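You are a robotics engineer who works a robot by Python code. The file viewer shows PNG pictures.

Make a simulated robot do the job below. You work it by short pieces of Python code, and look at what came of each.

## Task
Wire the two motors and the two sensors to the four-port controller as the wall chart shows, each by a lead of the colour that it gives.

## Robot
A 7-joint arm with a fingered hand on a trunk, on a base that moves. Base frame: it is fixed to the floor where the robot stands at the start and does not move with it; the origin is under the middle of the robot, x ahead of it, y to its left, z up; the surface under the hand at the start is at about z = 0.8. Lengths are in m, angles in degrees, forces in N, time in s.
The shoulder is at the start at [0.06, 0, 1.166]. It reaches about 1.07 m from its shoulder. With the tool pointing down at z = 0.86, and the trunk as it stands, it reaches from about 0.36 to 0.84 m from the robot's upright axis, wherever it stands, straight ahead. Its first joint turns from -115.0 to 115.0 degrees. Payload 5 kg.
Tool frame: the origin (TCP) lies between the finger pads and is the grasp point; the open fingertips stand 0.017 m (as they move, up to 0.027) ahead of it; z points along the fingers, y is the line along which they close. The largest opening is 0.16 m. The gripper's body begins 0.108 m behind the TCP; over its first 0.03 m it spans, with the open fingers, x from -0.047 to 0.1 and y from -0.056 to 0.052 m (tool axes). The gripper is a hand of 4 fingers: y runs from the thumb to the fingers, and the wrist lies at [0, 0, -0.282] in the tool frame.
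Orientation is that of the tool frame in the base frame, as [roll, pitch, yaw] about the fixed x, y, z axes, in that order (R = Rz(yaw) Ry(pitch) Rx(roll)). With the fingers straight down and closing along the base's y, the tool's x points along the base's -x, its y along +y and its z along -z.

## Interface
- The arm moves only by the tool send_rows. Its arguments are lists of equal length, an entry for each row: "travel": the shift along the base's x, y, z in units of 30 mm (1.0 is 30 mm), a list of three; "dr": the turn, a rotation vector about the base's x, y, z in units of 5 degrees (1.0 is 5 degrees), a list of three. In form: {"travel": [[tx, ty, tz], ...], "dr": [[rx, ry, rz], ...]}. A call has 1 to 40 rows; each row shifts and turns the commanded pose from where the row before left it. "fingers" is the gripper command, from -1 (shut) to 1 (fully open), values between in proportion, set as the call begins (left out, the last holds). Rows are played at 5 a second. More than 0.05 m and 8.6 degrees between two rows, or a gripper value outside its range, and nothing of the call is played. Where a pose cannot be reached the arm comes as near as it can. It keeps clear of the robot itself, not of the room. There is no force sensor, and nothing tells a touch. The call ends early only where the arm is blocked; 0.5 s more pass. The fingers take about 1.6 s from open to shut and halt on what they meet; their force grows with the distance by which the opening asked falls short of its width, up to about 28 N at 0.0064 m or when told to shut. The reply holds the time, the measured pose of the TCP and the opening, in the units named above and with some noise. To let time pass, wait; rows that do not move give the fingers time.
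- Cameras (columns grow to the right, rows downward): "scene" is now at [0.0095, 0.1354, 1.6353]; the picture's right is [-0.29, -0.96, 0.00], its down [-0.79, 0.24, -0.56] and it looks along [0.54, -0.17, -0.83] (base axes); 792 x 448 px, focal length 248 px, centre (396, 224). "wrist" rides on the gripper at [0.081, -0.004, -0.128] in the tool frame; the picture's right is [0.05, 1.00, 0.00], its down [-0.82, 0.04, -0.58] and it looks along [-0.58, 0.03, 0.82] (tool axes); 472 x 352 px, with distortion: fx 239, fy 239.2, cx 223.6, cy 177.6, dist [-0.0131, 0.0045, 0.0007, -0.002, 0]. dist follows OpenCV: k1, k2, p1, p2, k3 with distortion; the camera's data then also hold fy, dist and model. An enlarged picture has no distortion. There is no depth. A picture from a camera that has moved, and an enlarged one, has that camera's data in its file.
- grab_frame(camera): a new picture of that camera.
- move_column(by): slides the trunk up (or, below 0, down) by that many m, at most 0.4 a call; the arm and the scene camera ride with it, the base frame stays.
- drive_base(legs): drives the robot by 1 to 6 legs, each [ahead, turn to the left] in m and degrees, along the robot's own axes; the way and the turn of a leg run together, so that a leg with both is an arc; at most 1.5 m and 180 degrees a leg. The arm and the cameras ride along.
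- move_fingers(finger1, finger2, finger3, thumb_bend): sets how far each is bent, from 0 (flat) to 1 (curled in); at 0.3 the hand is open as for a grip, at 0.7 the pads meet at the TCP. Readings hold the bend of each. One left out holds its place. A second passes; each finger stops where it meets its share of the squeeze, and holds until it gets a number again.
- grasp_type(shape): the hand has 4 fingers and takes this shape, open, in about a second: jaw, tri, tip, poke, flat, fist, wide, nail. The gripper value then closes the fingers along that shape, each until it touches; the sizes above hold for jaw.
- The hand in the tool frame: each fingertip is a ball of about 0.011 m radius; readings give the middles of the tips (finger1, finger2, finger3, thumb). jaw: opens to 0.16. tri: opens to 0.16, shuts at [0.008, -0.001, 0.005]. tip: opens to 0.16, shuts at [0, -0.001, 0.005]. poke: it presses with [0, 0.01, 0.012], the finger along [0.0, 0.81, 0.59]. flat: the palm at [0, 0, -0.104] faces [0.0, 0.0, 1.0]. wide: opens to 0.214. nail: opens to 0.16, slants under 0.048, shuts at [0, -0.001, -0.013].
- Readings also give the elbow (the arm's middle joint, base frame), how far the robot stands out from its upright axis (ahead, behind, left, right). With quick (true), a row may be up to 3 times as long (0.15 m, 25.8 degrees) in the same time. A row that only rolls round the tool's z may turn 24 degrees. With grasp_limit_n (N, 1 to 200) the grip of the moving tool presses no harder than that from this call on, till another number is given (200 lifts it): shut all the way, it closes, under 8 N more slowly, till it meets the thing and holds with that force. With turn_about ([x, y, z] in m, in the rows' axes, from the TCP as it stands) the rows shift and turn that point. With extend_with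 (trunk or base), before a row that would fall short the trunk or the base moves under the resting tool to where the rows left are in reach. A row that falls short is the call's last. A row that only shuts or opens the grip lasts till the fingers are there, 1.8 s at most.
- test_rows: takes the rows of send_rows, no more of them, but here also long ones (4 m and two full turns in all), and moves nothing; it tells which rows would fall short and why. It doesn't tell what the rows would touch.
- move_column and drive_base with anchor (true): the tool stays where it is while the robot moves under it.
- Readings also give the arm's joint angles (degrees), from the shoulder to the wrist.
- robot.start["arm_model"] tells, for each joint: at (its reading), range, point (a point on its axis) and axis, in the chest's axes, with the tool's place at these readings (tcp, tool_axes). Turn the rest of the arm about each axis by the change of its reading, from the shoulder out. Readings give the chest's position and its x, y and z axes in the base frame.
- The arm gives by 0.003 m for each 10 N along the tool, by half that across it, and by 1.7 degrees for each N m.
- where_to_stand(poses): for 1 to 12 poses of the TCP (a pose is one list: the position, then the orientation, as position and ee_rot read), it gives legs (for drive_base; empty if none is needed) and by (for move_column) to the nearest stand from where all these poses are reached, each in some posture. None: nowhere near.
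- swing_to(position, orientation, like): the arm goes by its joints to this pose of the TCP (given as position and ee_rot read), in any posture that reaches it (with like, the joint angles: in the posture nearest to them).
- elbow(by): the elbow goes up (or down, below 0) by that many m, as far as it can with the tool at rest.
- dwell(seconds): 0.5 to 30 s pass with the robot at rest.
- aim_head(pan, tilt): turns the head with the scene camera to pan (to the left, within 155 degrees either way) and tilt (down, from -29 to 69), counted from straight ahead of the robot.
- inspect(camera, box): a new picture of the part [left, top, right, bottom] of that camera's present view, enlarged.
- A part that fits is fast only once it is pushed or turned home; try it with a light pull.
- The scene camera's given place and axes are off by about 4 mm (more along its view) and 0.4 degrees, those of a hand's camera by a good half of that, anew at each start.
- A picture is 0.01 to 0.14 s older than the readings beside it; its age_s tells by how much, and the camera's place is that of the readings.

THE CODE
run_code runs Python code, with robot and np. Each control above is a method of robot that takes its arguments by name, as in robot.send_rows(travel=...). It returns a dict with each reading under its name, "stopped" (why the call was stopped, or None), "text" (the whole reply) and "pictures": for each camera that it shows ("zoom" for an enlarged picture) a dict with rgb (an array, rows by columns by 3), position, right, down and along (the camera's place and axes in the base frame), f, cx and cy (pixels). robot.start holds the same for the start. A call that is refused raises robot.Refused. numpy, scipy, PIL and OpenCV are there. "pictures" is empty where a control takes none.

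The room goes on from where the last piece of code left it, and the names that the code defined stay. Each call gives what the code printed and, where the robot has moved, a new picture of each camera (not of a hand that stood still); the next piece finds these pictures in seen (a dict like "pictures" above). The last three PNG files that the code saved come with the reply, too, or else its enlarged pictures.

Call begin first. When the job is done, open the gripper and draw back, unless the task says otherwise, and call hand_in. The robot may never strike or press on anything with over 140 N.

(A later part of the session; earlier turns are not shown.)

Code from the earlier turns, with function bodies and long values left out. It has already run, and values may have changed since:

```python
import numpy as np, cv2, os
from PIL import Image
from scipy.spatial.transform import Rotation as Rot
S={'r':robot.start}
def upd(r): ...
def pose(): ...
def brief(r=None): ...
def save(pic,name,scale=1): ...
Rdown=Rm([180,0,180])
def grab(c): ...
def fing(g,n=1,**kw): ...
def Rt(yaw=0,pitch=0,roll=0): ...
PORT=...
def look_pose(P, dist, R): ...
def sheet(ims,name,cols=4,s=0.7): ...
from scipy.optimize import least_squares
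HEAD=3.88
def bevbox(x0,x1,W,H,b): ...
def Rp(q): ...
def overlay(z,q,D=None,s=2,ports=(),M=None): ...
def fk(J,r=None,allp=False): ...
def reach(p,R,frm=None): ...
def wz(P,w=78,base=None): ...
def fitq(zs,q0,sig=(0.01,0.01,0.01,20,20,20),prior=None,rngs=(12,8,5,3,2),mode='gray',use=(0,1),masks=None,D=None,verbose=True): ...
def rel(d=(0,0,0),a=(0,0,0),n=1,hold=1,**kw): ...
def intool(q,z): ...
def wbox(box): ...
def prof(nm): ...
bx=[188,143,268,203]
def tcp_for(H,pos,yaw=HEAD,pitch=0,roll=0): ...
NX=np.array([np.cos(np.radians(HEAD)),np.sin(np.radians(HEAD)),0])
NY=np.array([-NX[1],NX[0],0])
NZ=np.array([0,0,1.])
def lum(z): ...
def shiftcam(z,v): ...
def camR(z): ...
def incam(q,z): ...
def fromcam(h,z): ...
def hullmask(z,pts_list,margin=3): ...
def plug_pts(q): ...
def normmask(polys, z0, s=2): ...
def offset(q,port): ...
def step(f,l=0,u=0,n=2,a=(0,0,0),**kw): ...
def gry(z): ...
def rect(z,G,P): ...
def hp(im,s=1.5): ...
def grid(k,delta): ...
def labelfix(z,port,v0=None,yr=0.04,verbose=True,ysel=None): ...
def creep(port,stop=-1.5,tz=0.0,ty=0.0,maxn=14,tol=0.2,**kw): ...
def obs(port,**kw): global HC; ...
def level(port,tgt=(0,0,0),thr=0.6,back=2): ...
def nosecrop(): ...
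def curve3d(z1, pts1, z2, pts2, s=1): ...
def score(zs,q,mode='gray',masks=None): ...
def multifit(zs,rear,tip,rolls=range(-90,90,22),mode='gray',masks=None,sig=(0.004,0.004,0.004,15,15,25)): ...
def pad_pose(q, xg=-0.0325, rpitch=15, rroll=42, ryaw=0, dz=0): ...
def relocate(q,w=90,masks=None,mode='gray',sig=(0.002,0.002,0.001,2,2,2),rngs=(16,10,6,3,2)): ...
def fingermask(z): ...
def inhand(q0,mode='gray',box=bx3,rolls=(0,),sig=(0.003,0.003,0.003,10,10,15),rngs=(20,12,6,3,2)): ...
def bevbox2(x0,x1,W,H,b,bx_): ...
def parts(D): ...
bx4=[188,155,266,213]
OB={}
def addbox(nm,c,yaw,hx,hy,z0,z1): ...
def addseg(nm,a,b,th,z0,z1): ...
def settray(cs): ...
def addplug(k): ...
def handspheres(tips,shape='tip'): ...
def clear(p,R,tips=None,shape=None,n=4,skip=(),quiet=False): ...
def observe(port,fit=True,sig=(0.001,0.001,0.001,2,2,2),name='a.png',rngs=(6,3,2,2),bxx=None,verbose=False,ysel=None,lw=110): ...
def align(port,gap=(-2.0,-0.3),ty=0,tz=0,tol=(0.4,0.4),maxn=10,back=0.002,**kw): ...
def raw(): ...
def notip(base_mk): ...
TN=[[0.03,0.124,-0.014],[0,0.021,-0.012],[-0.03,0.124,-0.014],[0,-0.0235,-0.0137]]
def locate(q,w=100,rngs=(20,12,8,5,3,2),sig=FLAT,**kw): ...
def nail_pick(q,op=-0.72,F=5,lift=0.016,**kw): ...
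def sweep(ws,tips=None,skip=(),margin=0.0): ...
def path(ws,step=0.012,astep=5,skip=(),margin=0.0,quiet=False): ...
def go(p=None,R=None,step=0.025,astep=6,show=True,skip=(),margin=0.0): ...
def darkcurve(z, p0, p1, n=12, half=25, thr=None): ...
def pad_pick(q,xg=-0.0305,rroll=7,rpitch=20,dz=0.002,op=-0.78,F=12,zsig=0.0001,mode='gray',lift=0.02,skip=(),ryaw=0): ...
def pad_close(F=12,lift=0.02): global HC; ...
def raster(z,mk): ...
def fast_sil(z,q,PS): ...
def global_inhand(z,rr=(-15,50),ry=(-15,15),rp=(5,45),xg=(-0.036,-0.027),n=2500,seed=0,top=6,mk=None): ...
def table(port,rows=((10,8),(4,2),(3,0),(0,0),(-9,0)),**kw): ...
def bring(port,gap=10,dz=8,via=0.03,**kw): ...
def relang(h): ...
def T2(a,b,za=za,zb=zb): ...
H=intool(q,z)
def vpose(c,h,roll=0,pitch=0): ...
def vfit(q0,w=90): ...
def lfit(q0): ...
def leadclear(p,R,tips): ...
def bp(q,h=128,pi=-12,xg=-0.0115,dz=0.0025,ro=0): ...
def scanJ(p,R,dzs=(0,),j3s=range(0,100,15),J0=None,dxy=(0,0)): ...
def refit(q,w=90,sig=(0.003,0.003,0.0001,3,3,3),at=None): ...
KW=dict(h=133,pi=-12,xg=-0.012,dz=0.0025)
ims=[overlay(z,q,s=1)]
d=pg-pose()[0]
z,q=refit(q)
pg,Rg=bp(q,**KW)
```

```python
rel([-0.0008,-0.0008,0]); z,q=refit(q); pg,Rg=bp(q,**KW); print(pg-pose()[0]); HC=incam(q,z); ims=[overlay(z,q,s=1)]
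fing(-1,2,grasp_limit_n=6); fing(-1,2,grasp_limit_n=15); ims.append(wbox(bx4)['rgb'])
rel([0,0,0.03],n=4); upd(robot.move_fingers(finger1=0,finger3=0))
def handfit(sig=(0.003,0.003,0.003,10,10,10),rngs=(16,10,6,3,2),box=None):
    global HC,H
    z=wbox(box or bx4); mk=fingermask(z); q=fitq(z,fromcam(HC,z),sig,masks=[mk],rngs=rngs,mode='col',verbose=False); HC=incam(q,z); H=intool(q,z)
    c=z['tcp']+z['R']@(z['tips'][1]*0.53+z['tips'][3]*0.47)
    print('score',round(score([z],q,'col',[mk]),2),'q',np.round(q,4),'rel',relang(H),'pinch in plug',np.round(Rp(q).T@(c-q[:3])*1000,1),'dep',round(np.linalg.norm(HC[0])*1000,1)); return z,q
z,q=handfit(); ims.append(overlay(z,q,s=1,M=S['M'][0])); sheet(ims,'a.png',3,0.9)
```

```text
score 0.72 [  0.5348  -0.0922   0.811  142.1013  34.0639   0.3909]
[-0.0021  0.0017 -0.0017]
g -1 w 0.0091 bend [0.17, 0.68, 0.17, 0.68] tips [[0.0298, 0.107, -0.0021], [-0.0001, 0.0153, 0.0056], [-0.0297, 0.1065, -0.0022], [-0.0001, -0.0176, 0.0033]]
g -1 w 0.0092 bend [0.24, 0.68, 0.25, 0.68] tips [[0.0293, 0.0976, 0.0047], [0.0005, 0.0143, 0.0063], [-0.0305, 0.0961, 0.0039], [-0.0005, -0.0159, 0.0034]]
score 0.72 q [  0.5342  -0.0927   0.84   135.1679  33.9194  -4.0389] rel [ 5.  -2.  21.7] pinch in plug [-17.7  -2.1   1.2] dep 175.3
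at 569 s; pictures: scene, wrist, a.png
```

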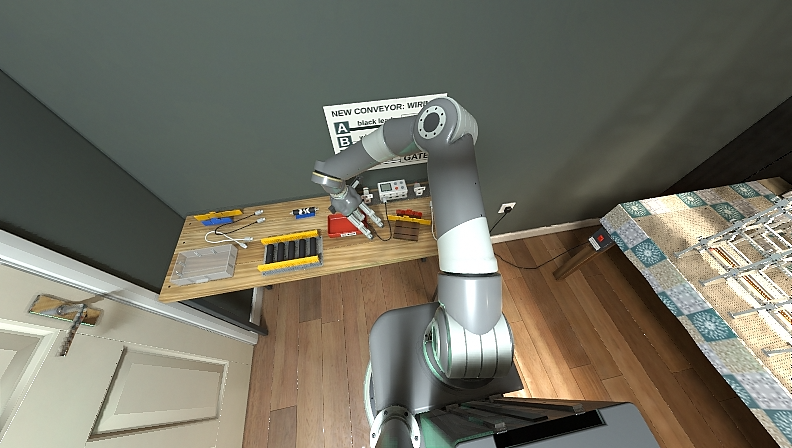

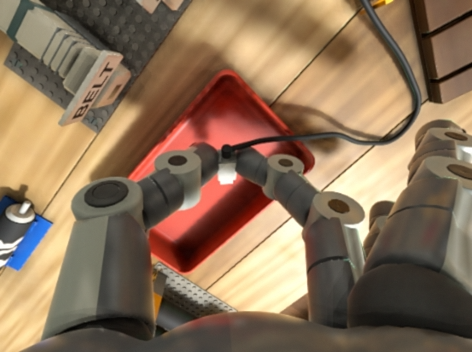

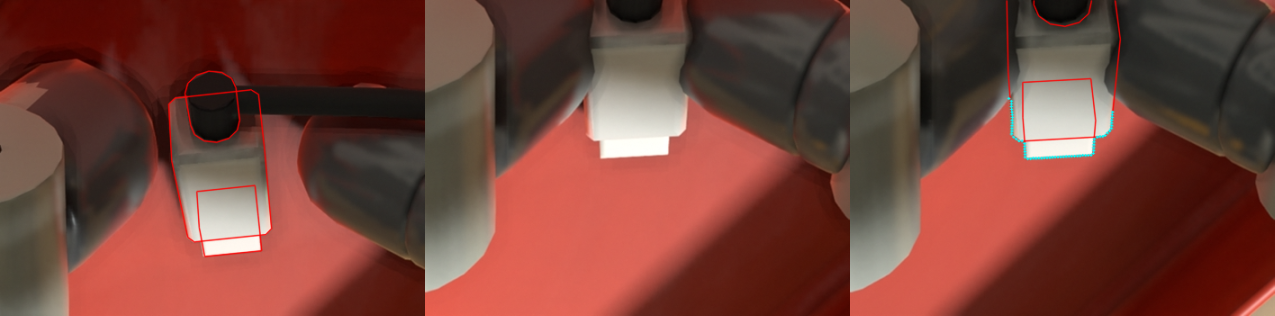

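```python
upd(robot.move_fingers(finger1=0,finger3=0)); print(S['r']['fingertips'])
p1,R1=tcp_for(H,[0.560,-0.105,0.872],yaw=70,pitch=10); p2,R2=tcp_for(H,[0.59,-0.15,0.872])
path([(p1,R1),(p2,R2)],step=0.015,astep=7); rel()
z,q=handfit(); Image.fromarray(overlay(z,q,M=S['M'][0])).save('a.png'); print(S['r']['fingertips'])
table('LIFT',rows=((10,8),(6,3),(4,0),(2,0),(0,0),(-5,0),(-9,0)))
```

```text
[[0.0298, 0.1215, -0.0113], [0.0005, 0.0143, 0.0063], [-0.0301, 0.1257, -0.0151], [-0.0005, -0.0159, 0.0034]]
t 574.7 pos [0.5711, -0.1522, 0.8786] rot [174.5, 21.6, -179.8] w 0.126 stop None J [18.8, 46.6, 41.3, 114.4, -93.9, 30.8, -10.0] elbow [0.3049, -0.39, 1.434]
score 0.74 q [ 0.5863 -0.151   0.8733  4.4182 -0.0314  0.1924] rel [ 4.9 -2.1 21.8] pinch in plug [-13.3   0.3   0.8] dep 173.3
[[0.0298, 0.1215, -0.0113], [0.0005, 0.0143, 0.0063], [-0.0301, 0.1257, -0.0151], [-0.0005, -0.0159, 0.0034]]
10 8 [(7.3, 'tray2', 'f2_0'), (8.3, 'tray3', 'f2_0'), (16.2, 'BELTlab', 'f3_0'), (20.5, 'LIFT', 'thumb0')]
6 3 [(6.7, 'tray2', 'f2_0'), (8.1, 'tray3', 'f2_0'), (12.1, 'BELTlab', 'f3_0'), (16.6, 'LIFT', 'thumb0')]
4 0 [(7.0, 'tray2', 'f2_0'), (8.6, 'tray3', 'f2_0'), (9.8, 'BELTlab', 'f3_0'), (14.6, 'LIFT', 'thumb0')]
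2 0 [(8.8, 'tray2', 'f2_0'), (9.3, 'BELTlab', 'f3_0'), (10.5, 'tray3', 'f2_0'), (12.6, 'LIFT', 'thumb0')]
0 0 [(9.0, 'BELTlab', 'f3_0'), (10.6, 'LIFT', 'thumb0'), (10.6, 'tray2', 'f2_0'), (12.4, 'tray3', 'f2_0')]
-5 0 [(5.6, 'LIFT', 'thumb0'), (8.7, 'BELTlab', 'f3_0'), (9.9, 'tray2', 'f1_0'), (11.2, 'LIFTlab', 'f2_0')]
-9 0 [(1.6, 'LIFT', 'thumb0'), (7.4, 'LIFTlab', 'thumbdrum1'), (8.8, 'BELTlab', 'f3_0'), (9.4, 'tray2', 'f1_0')]
at 575 s; pictures: scene, wrist, a.png
```

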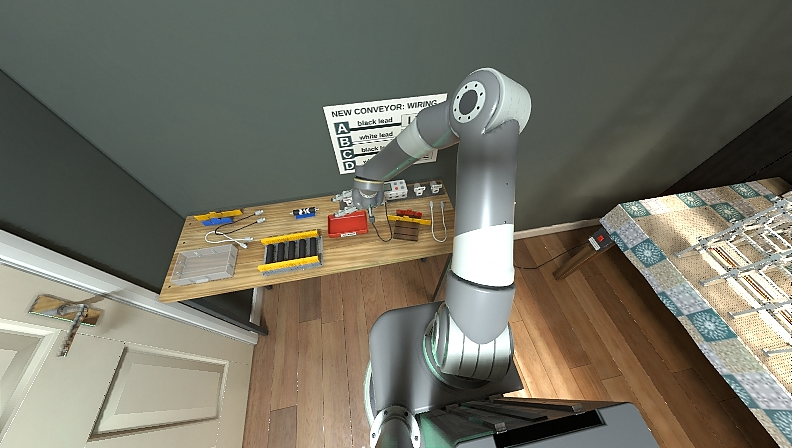

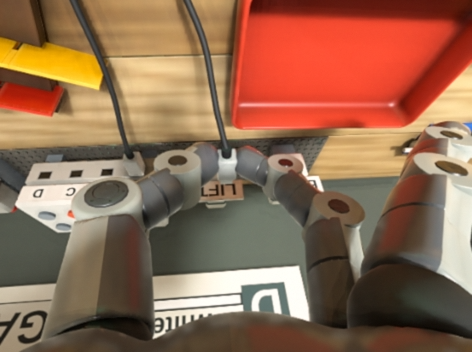

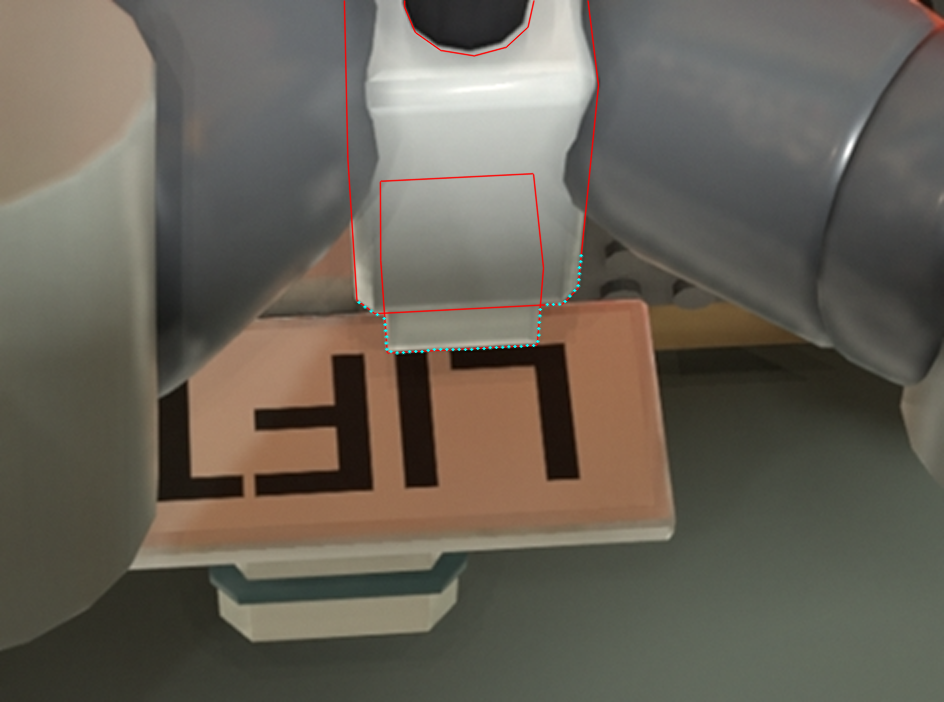

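```python
MK=fingermask
z,q=handfit(box=bx,sig=(0.001,0.001,0.001,3,3,3),rngs=(5,3,2))
bring('LIFT',gap=10,dz=5,via=0.015)
OPT=dict(bxx=bx,lw=110)
o=obs('LIFT',**OPT); Image.fromarray(S['ov']).save('a.png'); save(S['zl'],'b.png',1.5)
```

```text
score 0.86 q [ 0.5861 -0.1511  0.8734  4.4694 -0.1982 -0.1058] rel [ 5.2 -2.1 21.7] pinch in plug [-13.2   0.4   0.7] dep 173.2
t 576.2 pos [0.5904, -0.157, 0.8616] rot [174.5, 21.7, 179.8] w 0.126 stop None J [18.0, 49.9, 39.6, 110.6, -93.9, 30.6, -11.8] elbow [0.3167, -0.388, 1.4078]
t 577.0 pos [0.5959, -0.1574, 0.846] rot [174.5, 21.2, 179.8] w 0.126 stop None J [17.8, 52.4, 39.4, 108.6, -94.7, 31.0, -12.4] elbow [0.3253, -0.3926, 1.3993]
tip [-7.48 -0.64  4.4 ] rigid [-7.17 -0.61  4.17] ypr [0.1 0.  0.1] moved 0.02 dep 172.8 fix [0.2 0.1 0. ] ncc 0.99
at 578 s; pictures: scene, wrist, a.png, b.png
```

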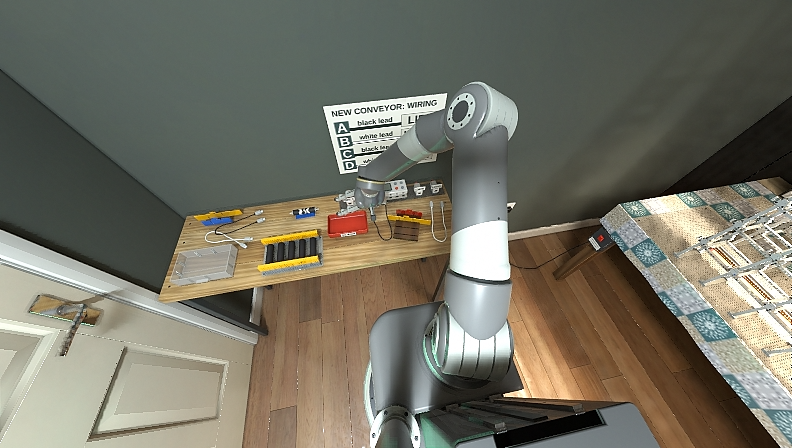

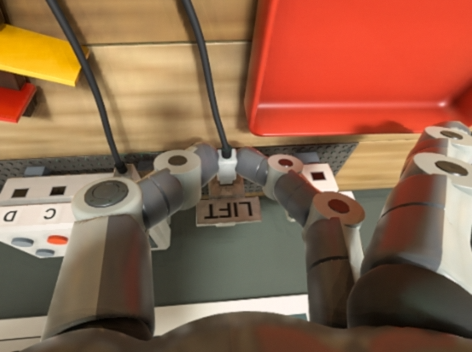

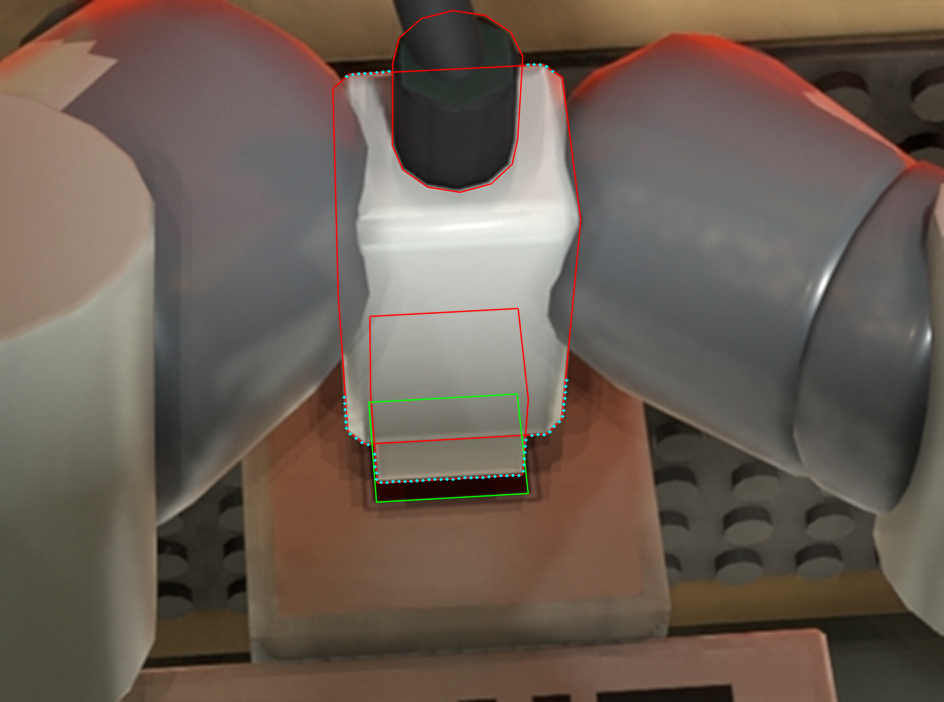

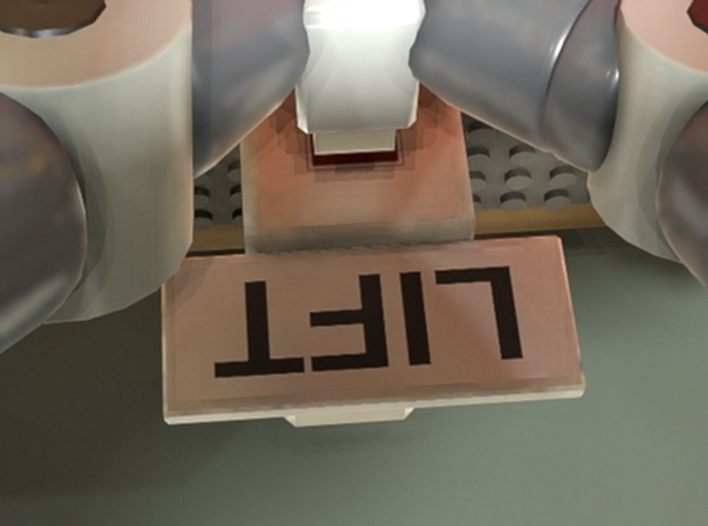

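```python
def align(port,gap=(-2.0,-0.3),ty=0,tz=0,tol=(0.4,0.4),maxn=10,back=0.002,**kw):
    o=obs(port,**kw); gm=np.mean(gap)-0.15; h0=HC[0].copy(); o0=o.copy(); cum=np.zeros(3)
    for i in range(maxn):
        ey,ez=ty-o[1],tz-o[2]
        if gap[0]<o[0]<gap[1] and abs(ey)<tol[0] and abs(ez)<tol[1]: return o,True
        if o[0]<-3.2:
            dd=np.array([min(5,gm-0.5-o[0]),ey*0.7,ez*0.7]); step(*dd,n=1)
        else:
            g=0.6; dd=np.array([gm-o[0],ey,ez])*g; d=(NX*dd[0]+NY*dd[1]+NZ*dd[2])/1000; b=NX*back
            upd(robot.send_rows(travel=[((d-b)/0.03).tolist(),(b/2/0.03).tolist(),(b/2/0.03).tolist(),[0,0,0]],dr=[[0,0,0]]*4))
        cum+=dd; o=obs(port,**kw)
        mv=np.linalg.norm(np.cross(HC[0]-h0,h0/np.linalg.norm(h0)))*1000
        if mv>1.0 or np.abs(cum-(o-o0)).max()>5 or S['ncc']<0.7: print('ABORT moved',mv,'mismatch',cum-(o-o0)); return o,False
    return o,False
o,ok=align('LIFT',**OPT); print(ok); Image.fromarray(S['ov']).save('a.png')
```

```text
tip [-7.68 -0.65  4.51] rigid [-7.45 -0.63  4.38] ypr [0.1 0.2 0. ] moved 0.01 dep 172.5 fix [0.3 0.1 0. ] ncc 0.99
tip [-2.95  0.1   0.81] rigid [-2.79  0.13  0.81] ypr [-0.3  0.5  0.1] moved 0.06 dep 172.4 fix [ 0.8  0.9 -0.2] ncc 0.99
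tip [-1.97 -0.14  0.61] rigid [-1.85 -0.1   0.57] ypr [-0.1  0.8  0. ] moved 0.03 dep 172.2 fix [0.6 0.3 0.5] ncc 0.99
tip [-1.81  0.06  0.98] rigid [-1.75  0.07  0.95] ypr [-0.1  1.  -0.2] moved 0.02 dep 172.1 fix [0.5 0.2 0.6] ncc 0.99
tip [-0.63  0.01 -0.67] rigid [-0.6   0.02 -0.72] ypr [-0.2  0.9 -0.2] moved 0.02 dep 172.1 fix [ 2.1 -0.2  0.4] ncc 0.99
tip [-1.31  0.5   0.35] rigid [-1.2   0.46  0.31] ypr [ 0.2  1.1 -0.2] moved 0.03 dep 172.0 fix [ 0.4 -0.3 -1.3] ncc 0.99
tip [-2.54 -0.25  0.26] rigid [-2.44 -0.22  0.16] ypr [-0.2  0.8 -0. ] moved 0.04 dep 171.9 fix [ 0.1 -0.6  0.7] ncc 0.99
tip [-1.06  0.65 -0.04] rigid [-1.06  0.63 -0.01] ypr [ 0.2  1.2 -0.2] moved 0.04 dep 171.8 fix [ 0.3 -0.6  0.3] ncc 0.99
tip [-1.25  1.36  0.61] rigid [-1.23  1.38  0.63] ypr [-0.   1.2 -0.2] moved 0.01 dep 171.8 fix [-0.7  0.5  0.5] ncc 0.99
tip [-1.27 -0.01 -0.51] rigid [-1.15  0.   -0.64] ypr [-0.   0.9 -0.1] moved 0.01 dep 171.7 fix [-0.2 -0.5 -0.9] ncc 0.99
tip [-1.67 -0.42  0.11] rigid [-1.69 -0.52  0.14] ypr [0.3 1.1 0.3] moved 0.04 dep 171.7 fix [-0.1 -0.5 -0.2] ncc 0.99
False
at 587 s; pictures: scene, wrist, a.png
```

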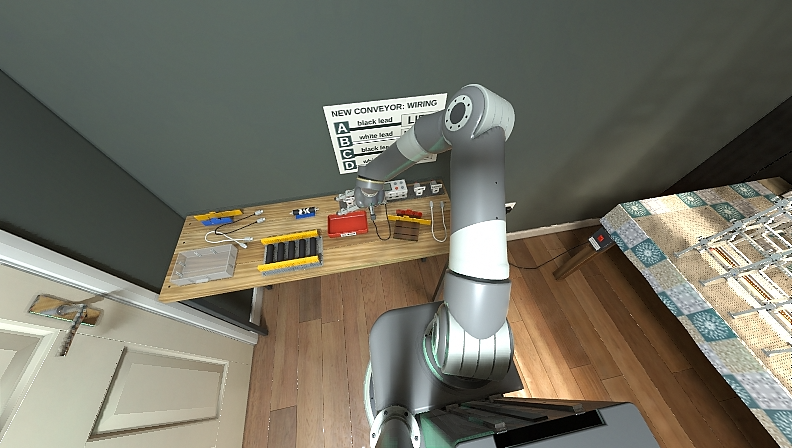

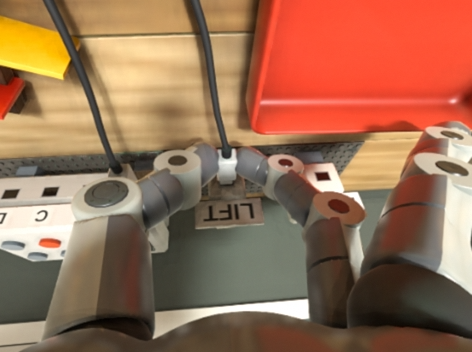

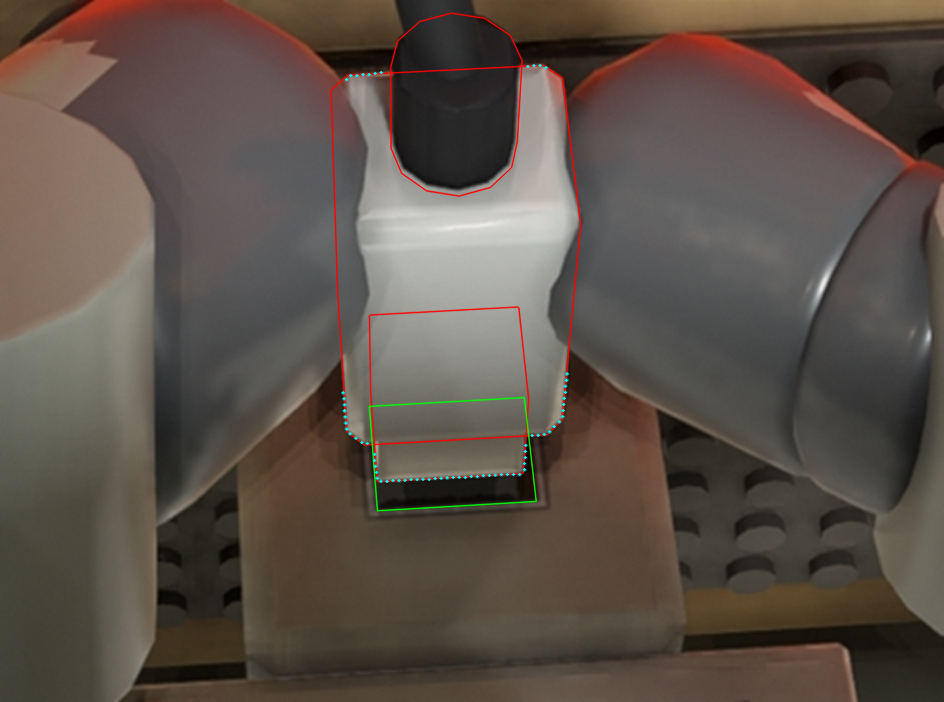

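```python
step(3,0.2,0); MK=notip(fingermask); ims=[]
o=obs('LIFT',**OPT); ims.append(S['ov'][:,200:750])
step(3); o=obs('LIFT',**OPT); ims.append(S['ov'][:,200:750]); sheet(ims,'a.png',2,0.8)
```

```text
tip [ 0.78 -0.14  0.06] rigid [ 0.88  0.05 -0.16] ypr [-0.1  0.6 -0.3] moved 0.12 dep 171.5 fix [ 0.4 -0.3  0.6] ncc 0.99
tip [ 2.53 -0.36  0.02] rigid [ 2.59 -0.15  0.28] ypr [-1.4  1.  -0.7] moved 0.22 dep 171.6 fix [0.9 0.2 0.7] ncc 0.99
at 588 s; pictures: scene, wrist, a.png
```

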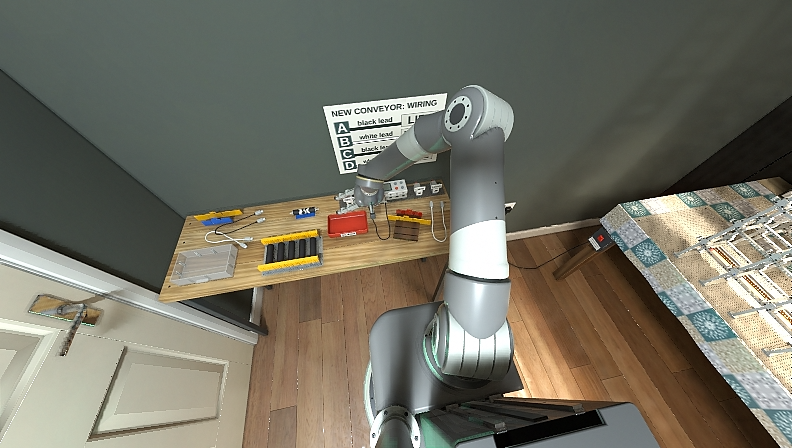

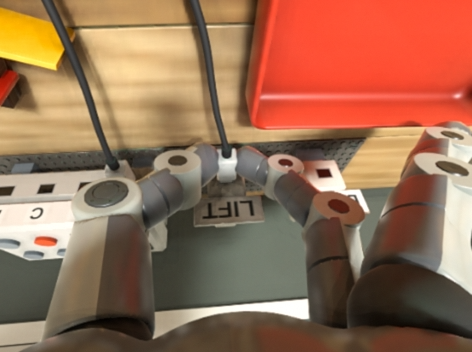

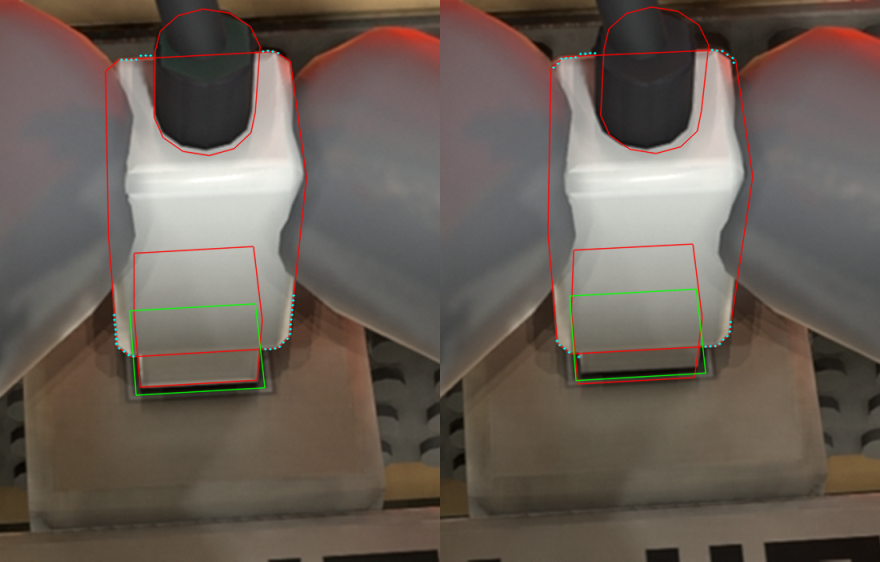

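```python
ims=[]
for d in (3,3,2):
    step(d); o=obs('LIFT',**OPT); ims.append(S['z']['rgb'])
sheet(ims,'a.png',3,0.9); brief()
```

```text
tip [ 3.93 -0.39 -0.16] rigid [ 3.96 -0.44 -0.46] ypr [-1.3  0.3 -1. ] moved 0.14 dep 171.5 fix [-0.4  0.5  0. ] ncc 0.99
tip [ 7.25 -0.34 -0.28] rigid [ 7.21 -0.1  -0.5 ] ypr [-1.9 -0.1 -0.4] moved 0.21 dep 171.4 fix [ 0.4 -1.  -0.4] ncc 0.99
tip [ 9.28 -0.67 -0.09] rigid [ 9.41 -0.37  0.13] ypr [-3.1 -0.2 -0.8] moved 0.27 dep 171.5 fix [ 1.  -0.4  0.9] ncc 0.99
t 590.5 pos [0.6137, -0.1554, 0.8407] rot [174.5, 21.1, 179.9] w 0.1264 stop None J [17.1, 54.5, 39.0, 104.8, -91.6, 31.7, -17.0] elbow [0.333, -0.3868, 1.3845]
at 591 s; pictures: scene, wrist, a.png
```

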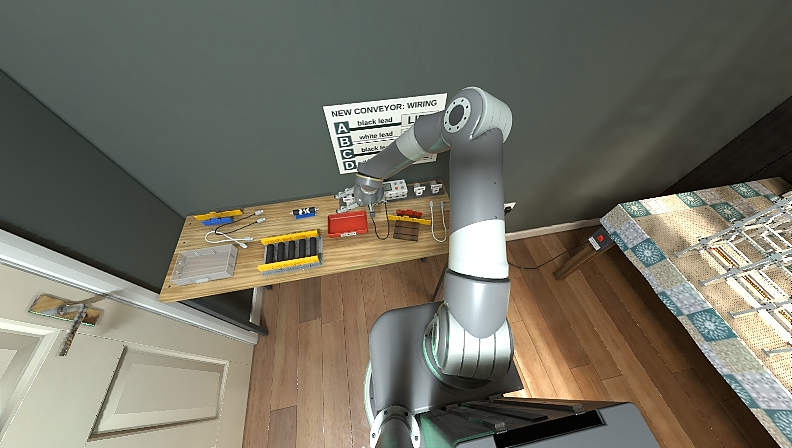

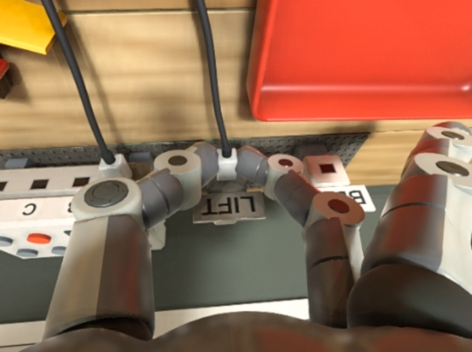

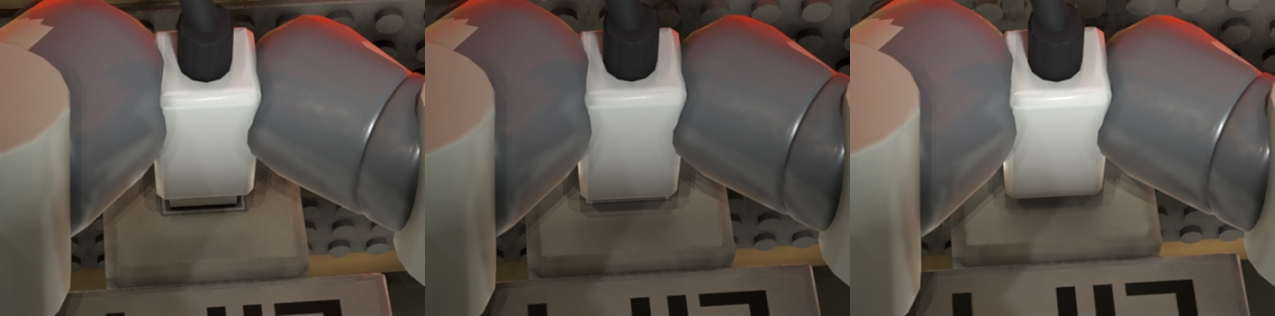

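```python
ims=[]
for d in (1.5,1.5):
    step(d); o=obs('LIFT',**OPT)
ims.append(S['z']['rgb']); brief()
step(-2); o=obs('LIFT',**OPT)
fing(-1,2,grasp_limit_n=4); o=obs('LIFT',**OPT); ims.append(S['z']['rgb'])
for d in (-2,-2):
    step(d); o=obs('LIFT',sig=(0.0015,0.001,0.001,2,1,2),**OPT); brief()
ims.append(S['z']['rgb']); sheet(ims,'a.png',3,0.9)
```

```text
tip [ 9.44 -0.53 -0.17] rigid [ 9.39 -0.61 -0.31] ypr [-2.9 -0.5 -0.3] moved 0.1 dep 171.5 fix [ 0.9 -0.5  0.9] ncc 0.98
tip [ 9.62 -0.6  -0.17] rigid [ 9.66 -0.56  0.  ] ypr [-3.  -0.3 -0.6] moved 0.16 dep 171.5 fix [ 0.9 -0.5  1. ] ncc 0.98
t 591.9 pos [0.614, -0.1553, 0.8406] rot [174.6, 20.9, 179.7] w 0.1266 stop None J [17.1, 54.6, 39.1, 104.6, -91.2, 31.8, -17.4] elbow [0.3319, -0.3913, 1.3838]
tip [ 9.56 -0.6  -0.17] rigid [ 9.52 -0.6  -0.04] ypr [-2.9 -0.  -0.8] moved 0.05 dep 171.6 fix [ 0.9 -0.5  0.9] ncc 0.98
g -1 w 0.0103 bend [0.11, 0.68, 0.11, 0.67] tips [[0.0302, 0.1131, -0.005], [0.0001, 0.015, 0.0069], [-0.0297, 0.1122, -0.0047], [-0.0002, -0.0163, 0.0041]]
tip [11.63 -0.39  0.78] rigid [11.81 -0.39  0.59] ypr [-1.7 -1.2 -0.3] moved 0.2 dep 171.4 fix [ 0.2 -0.6  1.2] ncc 0.98
tip [10.86 -0.22  0.66] rigid [11.23 -0.79  0.77] ypr [-0.3 -1.1 -1.1] moved 0.44 dep 171.2 fix [-0.3  0.6 -0.4] ncc 0.98
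t 594.4 pos [0.6163, -0.1545, 0.8405] rot [174.2, 20.9, 179.3] w 0.0103 stop None J [17.2, 54.4, 39.1, 104.6, -91.2, 31.5, -17.0] elbow [0.3337, -0.3886, 1.3865]
tip [10.32 -0.28 -0.37] rigid [10.41 -0.15  0.57] ypr [-1.4 -0.8 -0.6] moved 0.76 dep 171.6 fix [ 0.7 -0.8 -0. ] ncc 0.99
t 595.0 pos [0.6161, -0.1551, 0.8412] rot [174.3, 21.1, 179.5] w 0.0103 stop None J [17.1, 54.4, 39.0, 104.8, -91.5, 31.5, -16.7] elbow [0.3349, -0.3907, 1.3865]
at 595 s; pictures: scene, wrist, a.png
```

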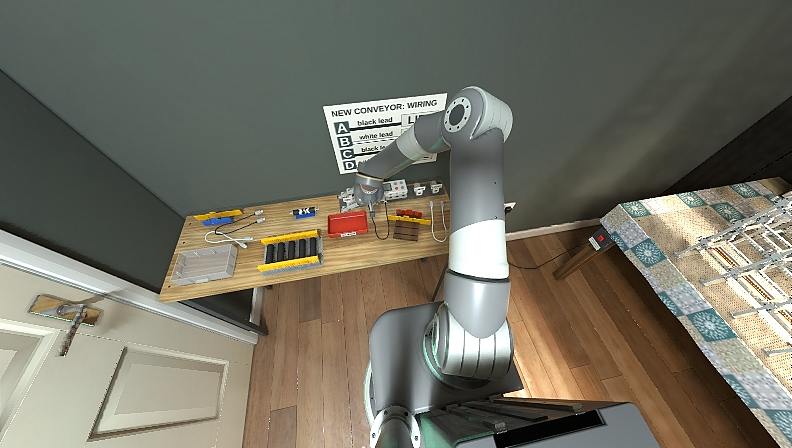

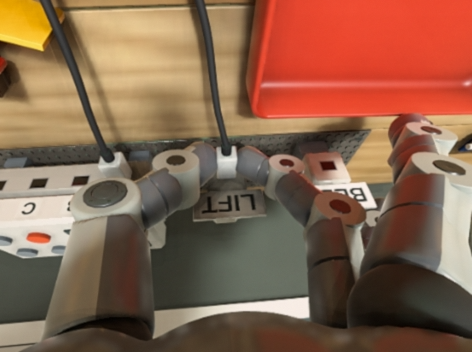

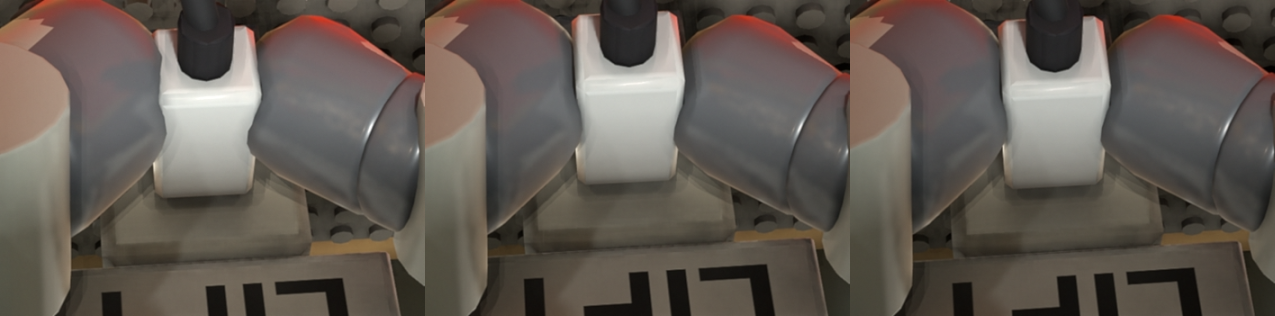

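```python
upd(robot.move_fingers(finger1=0,finger3=0))
def seated(port,name=None,w=80,**kw):
    # fits the plug at the socket, without the in-hand pose
    base=grab('wrist'); ysel=kw.get('ysel'); yc=0 if ysel is None else np.mean(ysel)
    zl=wz(PORT[port]+NZ*0.018+NY*yc,kw.get('lw',110),base); v,ncc=labelfix(zl,port,verbose=False,ysel=ysel)
    z=shiftcam(wz(PORT[port]-NX*0.012,w,base),v); best=None; mk=fingermask(z)
    for d in (0,2,4):
        q0=np.r_[PORT[port]-NX*d/1000,HEAD,0,0]; hm=hullmask(z,[bevbox(0.0015,0.012,0.0105,0.008,0.0002)@Rp(q0).T+q0[:3]],1); hb=hullmask(z,plug_pts(q0)[:1],1.5)
        m2=lambda p:mk(p) and (hm(p) or not hb(p))
        qq=fitq(z,q0,(0.003,0.0005,0.0001,2,1,2),rngs=(8,4,2),mode='col',masks=[m2],verbose=False); s_=score([z],qq,'col',[m2])
        if best is None or s_>best[0]: best=(s_,qq)
    off=offset(best[1],port)*1000; print(port,'depth',np.round(off,2),'score',round(best[0],2),'ncc',round(ncc,2),'tcp',np.round((pose()[0]-PORT[port])@NX*1000,1))
    return overlay(z,best[1],s=1)
ims=[seated('LIFT')]
for d in (-3,-3,-2):
    step(d); ims.append(seated('LIFT'))
sheet(ims,'a.png',2,1.1)
```

```text
LIFT depth [ 9.29 -0.   -0.01] score 0.76 ncc 0.99 tcp -14.3
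LIFT depth [ 9.16 -0.02 -0.03] score 0.75 ncc 0.99 tcp -15.6
LIFT depth [ 8.97 -0.09 -0.05] score 0.88 ncc 0.99 tcp -19.4
LIFT depth [ 8.9  -0.2   0.12] score 0.94 ncc 0.99 tcp -21.8
at 598 s; pictures: scene, wrist, a.png
```

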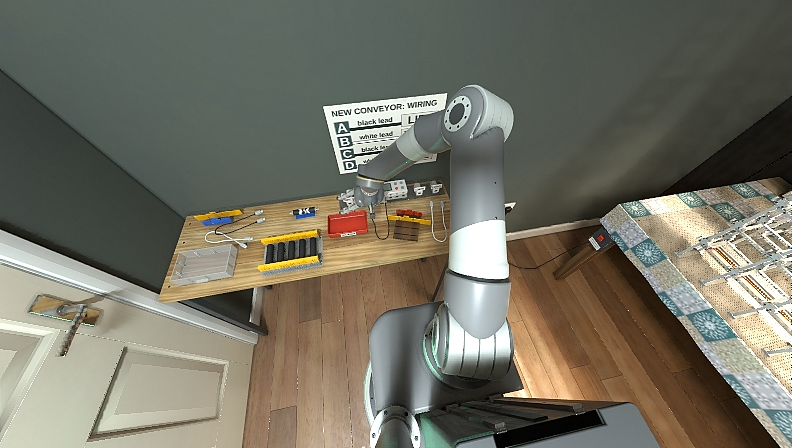

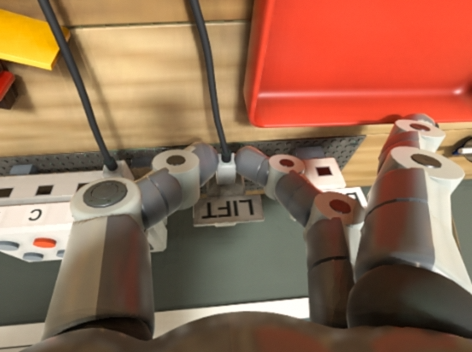

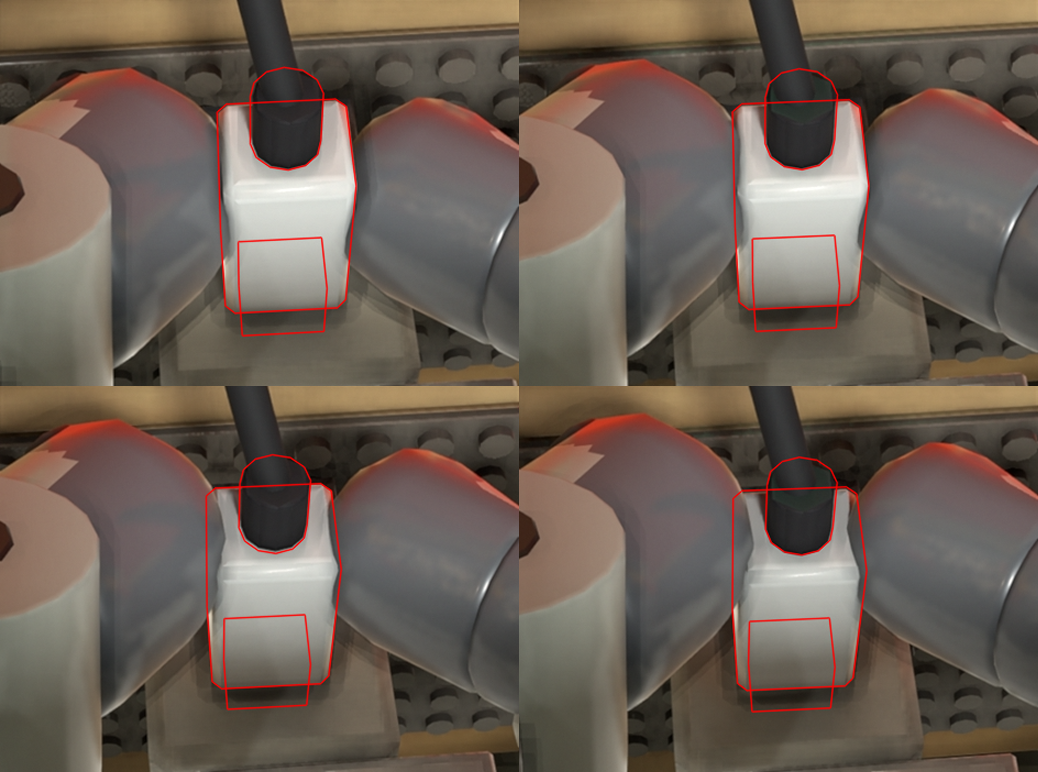

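```python
step(1); fing(-0.72,2); p,R=pose(); rel(-R[:,2]*0.03+NZ*0.01,n=4); addplug('LIFT')
Image.fromarray(seated('LIFT')).save('a.png')
rel([-0.02,0,0.06],n=4); brief()
```

```text
g -0.72 w 0.0238 bend [0.04, 0.64, 0.02, 0.64] tips [[0.0301, 0.1219, -0.0128], [-0.0004, 0.0225, 0.0061], [-0.0305, 0.1244, -0.0141], [-0.0004, -0.0246, 0.0043]]
LIFT depth [ 8.12 -0.07  0.01] score 0.91 ncc 0.96 tcp -33.1
t 603.2 pos [0.5768, -0.1588, 0.937] rot [174.3, 21.1, 179.6] w 0.0239 stop None J [25.0, 42.1, 48.7, 113.6, -80.9, 35.6, -25.0] elbow [0.2712, -0.4113, 1.4561]
at 603 s; pictures: scene, wrist, a.png
```

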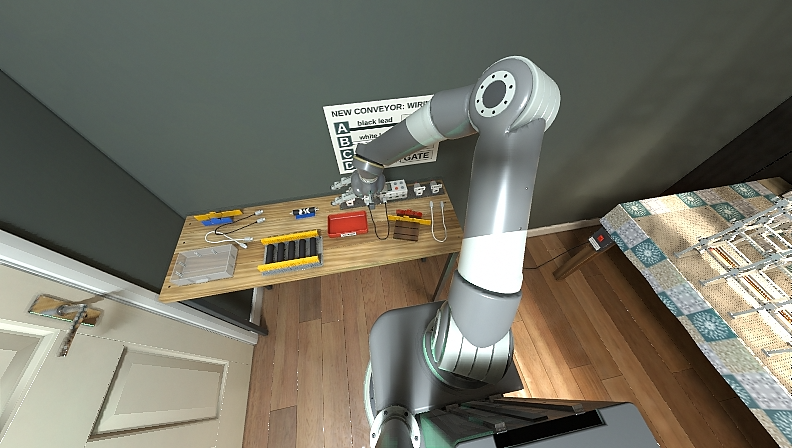

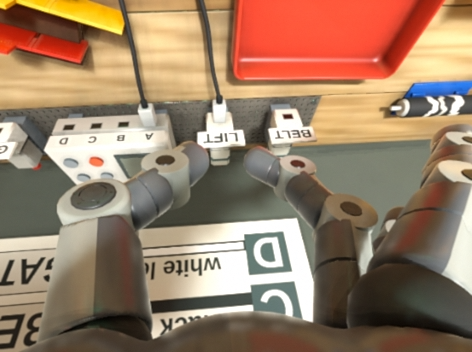

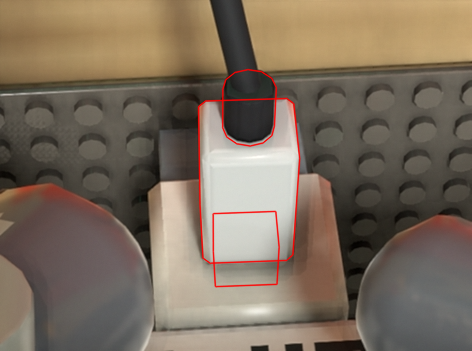

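```python
print(TN, OB['redtab'],OB['yeltab'],OB['block'],OB['ctrl'],sep='\n')
TNf=[[0.03,0.126,-0.0155],[0,0.0155,-0.0115],[-0.03,0.126,-0.0155],[0,-0.0175,-0.0125]]
def npose(q,xg=-0.015,rroll=0,rpitch=0,dz=0.0105):
    R=Rp(q)@Rot.from_euler('x',rroll,degrees=True).as_matrix()@Rot.from_euler('y',-rpitch,degrees=True).as_matrix()@Rdown
    c=q[:3]+Rp(q)@np.array([xg,0,0]); return c-R@np.array([0,-0.0005,-0.012+dz]),R
for port in ('LOAD','GATE','BELT','B'):
  for rr,rp in ((0,0),(0,20),(8,0),(8,20),(8,30),(14,20),(18,20)):
    for gap in (-9,):
        qq=np.r_[PORT[port]-NX*(0.009+gap/1000),HEAD,0,0]; pg,Rg=npose(qq,rroll=rr,rpitch=rp)
        print(port,rr,rp,gap,end=' '); clear(pg,Rg,tips=TNf,shape='nail',n=4)
```

```text
[[0.03, 0.124, -0.014], [0, 0.021, -0.012], [-0.03, 0.124, -0.014], [0, -0.0235, -0.0137]]
(array([ 0.5542, -0.3243,  0.8235]), array([[ 0.2605, -0.9655,  0.    ],
       [ 0.9655,  0.2605,  0.    ],
       [ 0.    ,  0.    ,  1.    ]]), array([0.0111, 0.0015, 0.0235]))
(array([ 0.5245, -0.3039,  0.8235]), array([[ 0.2661, -0.964 ,  0.    ],
       [ 0.964 ,  0.2661,  0.    ],
       [ 0.    ,  0.    ,  1.    ]]), array([0.0115, 0.0015, 0.0235]))
(array([ 0.508 , -0.306 ,  0.8075]), array([[ 0.9636,  0.2672,  0.    ],
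       [-0.2672,  0.9636, -0.    ],
       [-0.    ,  0.    ,  1.    ]]), array([0.069 , 0.046 , 0.0075]))
(array([ 0.673 , -0.2662,  0.8345]), array([[ 0.9977, -0.0677,  0.    ],
       [ 0.0677,  0.9977,  0.    ],
       [ 0.    ,  0.    ,  1.    ]]), array([0.035 , 0.061 , 0.0345]))
LOAD 0 0 -9 [(-9.4, 'ctrl', 'f3_0'), (-0.5, 'GATElab', 'f3_drum1'), (2.9, 'LOAD', 'thumb0'), (4.5, 'LOADlab', 'thumb0')]
LOAD 0 20 -9 [(-9.4, 'ctrl', 'f3_0'), (2.2, 'GATElab', 'f3_0'), (6.6, 'LOAD', 'thumb0'), (8.9, 'LOADlab', 'thumb0')]
LOAD 8 0 -9 [(-6.2, 'ctrl', 'f3_0'), (3.3, 'LOAD', 'thumb0'), (5.4, 'GATElab', 'f2_1'), (5.7, 'LOADlab', 'thumb0')]
LOAD 8 20 -9 [(-1.4, 'ctrl', 'f3_0'), (6.9, 'LOAD', 'thumb0'), (7.4, 'GATElab', 'f3_0'), (9.8, 'LOADlab', 'thumb0')]
LOAD 8 30 -9 [(1.8, 'ctrl', 'f3_0'), (8.5, 'LOAD', 'thumb0'), (9.5, 'GATElab', 'f3_0'), (11.6, 'LOADlab', 'f2_0')]
LOAD 14 20 -9 [(7.1, 'LOAD', 'thumb0'), (9.6, 'LOADlab', 'f2_0'), (10.3, 'GATElab', 'f2_drum1'), (11.7, 'ctrl', 'f3_0')]
LOAD 18 20 -9 [(7.2, 'LOAD', 'thumb0'), (9.5, 'LOADlab', 'f2_0'), (11.2, 'GATElab', 'f2_drum1'), (20.6, 'GATE', 'f2_drum1')]
GATE 0 0 -9 [(-27.0, 'ctrl', 'f3_0'), (1.5, 'LOADlab', 'thumbdrum2'), (2.9, 'GATE', 'thumb0'), (4.5, 'GATElab', 'thumb0')]
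GATE 0 20 -9 [(-20.4, 'ctrl', 'f3_0'), (6.6, 'GATE', 'thumb0'), (7.9, 'LOADlab', 'thumbdrum1'), (8.8, 'red', 'f1_0')]
GATE 8 0 -9 [(-13.4, 'ctrl', 'f3_0'), (1.5, 'LOADlab', 'thumbdrum2'), (2.9, 'LOAD', 'thumb1'), (3.3, 'GATE', 'thumb0')]
GATE 8 20 -9 [(-4.1, 'ctrl', 'f3_0'), (6.9, 'GATE', 'thumb0'), (8.8, 'LOAD', 'thumbdrum1'), (9.7, 'GATElab', 'thumb0')]
GATE 8 30 -9 [(-0.4, 'ctrl', 'f3_0'), (8.5, 'GATE', 'thumb0'), (10.7, 'LOAD', 'thumbdrum1'), (11.6, 'GATElab', 'f2_0')]
GATE 14 20 -9 [(7.1, 'GATE', 'thumb0'), (8.4, 'LOAD', 'thumbdrum1'), (8.5, 'ctrl', 'f3_0'), (9.6, 'GATElab', 'f2_0')]
GATE 18 20 -9 [(7.2, 'GATE', 'thumb0'), (8.4, 'LOAD', 'thumbdrum1'), (9.5, 'GATElab', 'f2_0'), (11.4, 'ctrl', 'f2_drum1')]
BELT 0 0 -9 [(1.5, 'LIFTlab', 'thumbdrum2'), (2.9, 'BELT', 'thumb0'), (4.5, 'BELTlab', 'thumb0'), (5.4, 'LIFT', 'thumbdrum1')]
BELT 0 20 -9 [(6.6, 'BELT', 'thumb0'), (7.9, 'LIFTlab', 'thumbdrum1'), (8.9, 'BELTlab', 'thumb0'), (10.3, 'LIFT', 'thumbdrum1')]
BELT 8 0 -9 [(1.5, 'LIFTlab', 'thumbdrum2'), (2.8, 'LIFT', 'thumb1'), (3.3, 'BELT', 'thumb0'), (5.7, 'BELTlab', 'thumb0')]
BELT 8 20 -9 [(5.6, 'plugLIFT', 'thumb1'), (6.9, 'BELT', 'thumb0'), (8.7, 'LIFT', 'thumbdrum1'), (9.7, 'BELTlab', 'thumb0')]
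BELT 8 30 -9 [(5.6, 'plugLIFT', 'thumb1'), (8.4, 'bootLIFT', 'thumb1'), (8.5, 'BELT', 'thumb0'), (9.4, 'tray2', 'thumbdrum1')]
BELT 14 20 -9 [(0.2, 'plugLIFT', 'thumb1'), (3.9, 'bootLIFT', 'thumb1'), (7.1, 'BELT', 'thumb0'), (8.4, 'LIFT', 'thumbdrum1')]
BELT 18 20 -9 [(-3.7, 'plugLIFT', 'thumb1'), (-0.2, 'bootLIFT', 'thumb1'), (7.2, 'BELT', 'thumb0'), (8.3, 'LIFT', 'thumbdrum1')]
B 0 0 -9 [(-5.8, 'plugA', 'f2_0'), (-4.0, 'LIFT', 'f3_0'), (-1.9, 'LIFTlab', 'f3_0'), (0.5, 'bootA', 'f2_0')]
B 0 20 -9 [(-12.2, 'LIFTlab', 'f3_0'), (-6.5, 'plugA', 'f2_0'), (-2.8, 'tray2', 'f1_0'), (-2.1, 'bootA', 'f2_0')]
B 8 0 -9 [(-2.7, 'plugA', 'f2_0'), (-1.9, 'LIFTlab', 'f3_0'), (-0.5, 'ctrl', 'thumbdrum2'), (3.3, 'bootA', 'f2_0')]
B 8 20 -9 [(-6.5, 'LIFTlab', 'f3_0'), (-3.4, 'plugA', 'f2_0'), (1.3, 'bootA', 'f2_0'), (3.8, 'ctrl', 'thumbdrum1')]
B 8 30 -9 [(-4.2, 'plugA', 'f2_0'), (-4.0, 'LIFTlab', 'f3_0'), (0.1, 'bootA', 'f2_0'), (5.4, 'ctrl', 'thumbdrum1')]
B 14 20 -9 [(-1.0, 'plugA', 'f2_0'), (3.6, 'bootA', 'f2_0'), (3.8, 'ctrl', 'thumbdrum1'), (5.2, 'LIFTlab', 'f3_0')]
B 18 20 -9 [(0.5, 'plugA', 'f2_0'), (3.8, 'ctrl', 'thumbdrum1'), (5.2, 'bootA', 'f2_0'), (13.1, 'LIFTlab', 'f3_0')]
at 603 s; pictures: none, as the robot has not moved
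```

```python
fing(0.3,1)
Pq=np.array([0.58,-0.45,0.806])
Rl=Rt(0,-10); pl=look_pose(Pq,0.30,Rl); print(pl)
go(np.array([0.56,-0.30,0.95]),Rl); go(pl,Rl); rel()
zw=wbox([0,0,472,352]); save(zw,'a.png',2); z=wz(Pq,130); save(z,'b.png',2)
```

```text
g 0.3 w 0.1014 bend [0.02, 0.44, 0.02, 0.45] tips [[0.0302, 0.1251, -0.0146], [-0.0007, 0.0619, 0.0057], [-0.0305, 0.1244, -0.0141], [0.0006, -0.0653, 0.0042]]
[ 0.5095 -0.455   0.937 ]
t 606.2 pos [0.558, -0.2987, 0.9519] rot [-179.8, -10.1, 179.9] w 0.1015 stop None J [33.2, 51.9, 50.2, 90.4, -61.7, 80.4, -82.5] elbow [0.2987, -0.4688, 1.4009]
t 608.0 pos [0.5107, -0.4549, 0.939] rot [179.8, -9.9, 179.9] w 0.1015 stop None J [51.0, 48.9, 49.5, 98.4, -61.9, 75.4, -93.6] elbow [0.235, -0.5416, 1.4214]
at 608 s; pictures: scene, wrist, a.png, b.png
```

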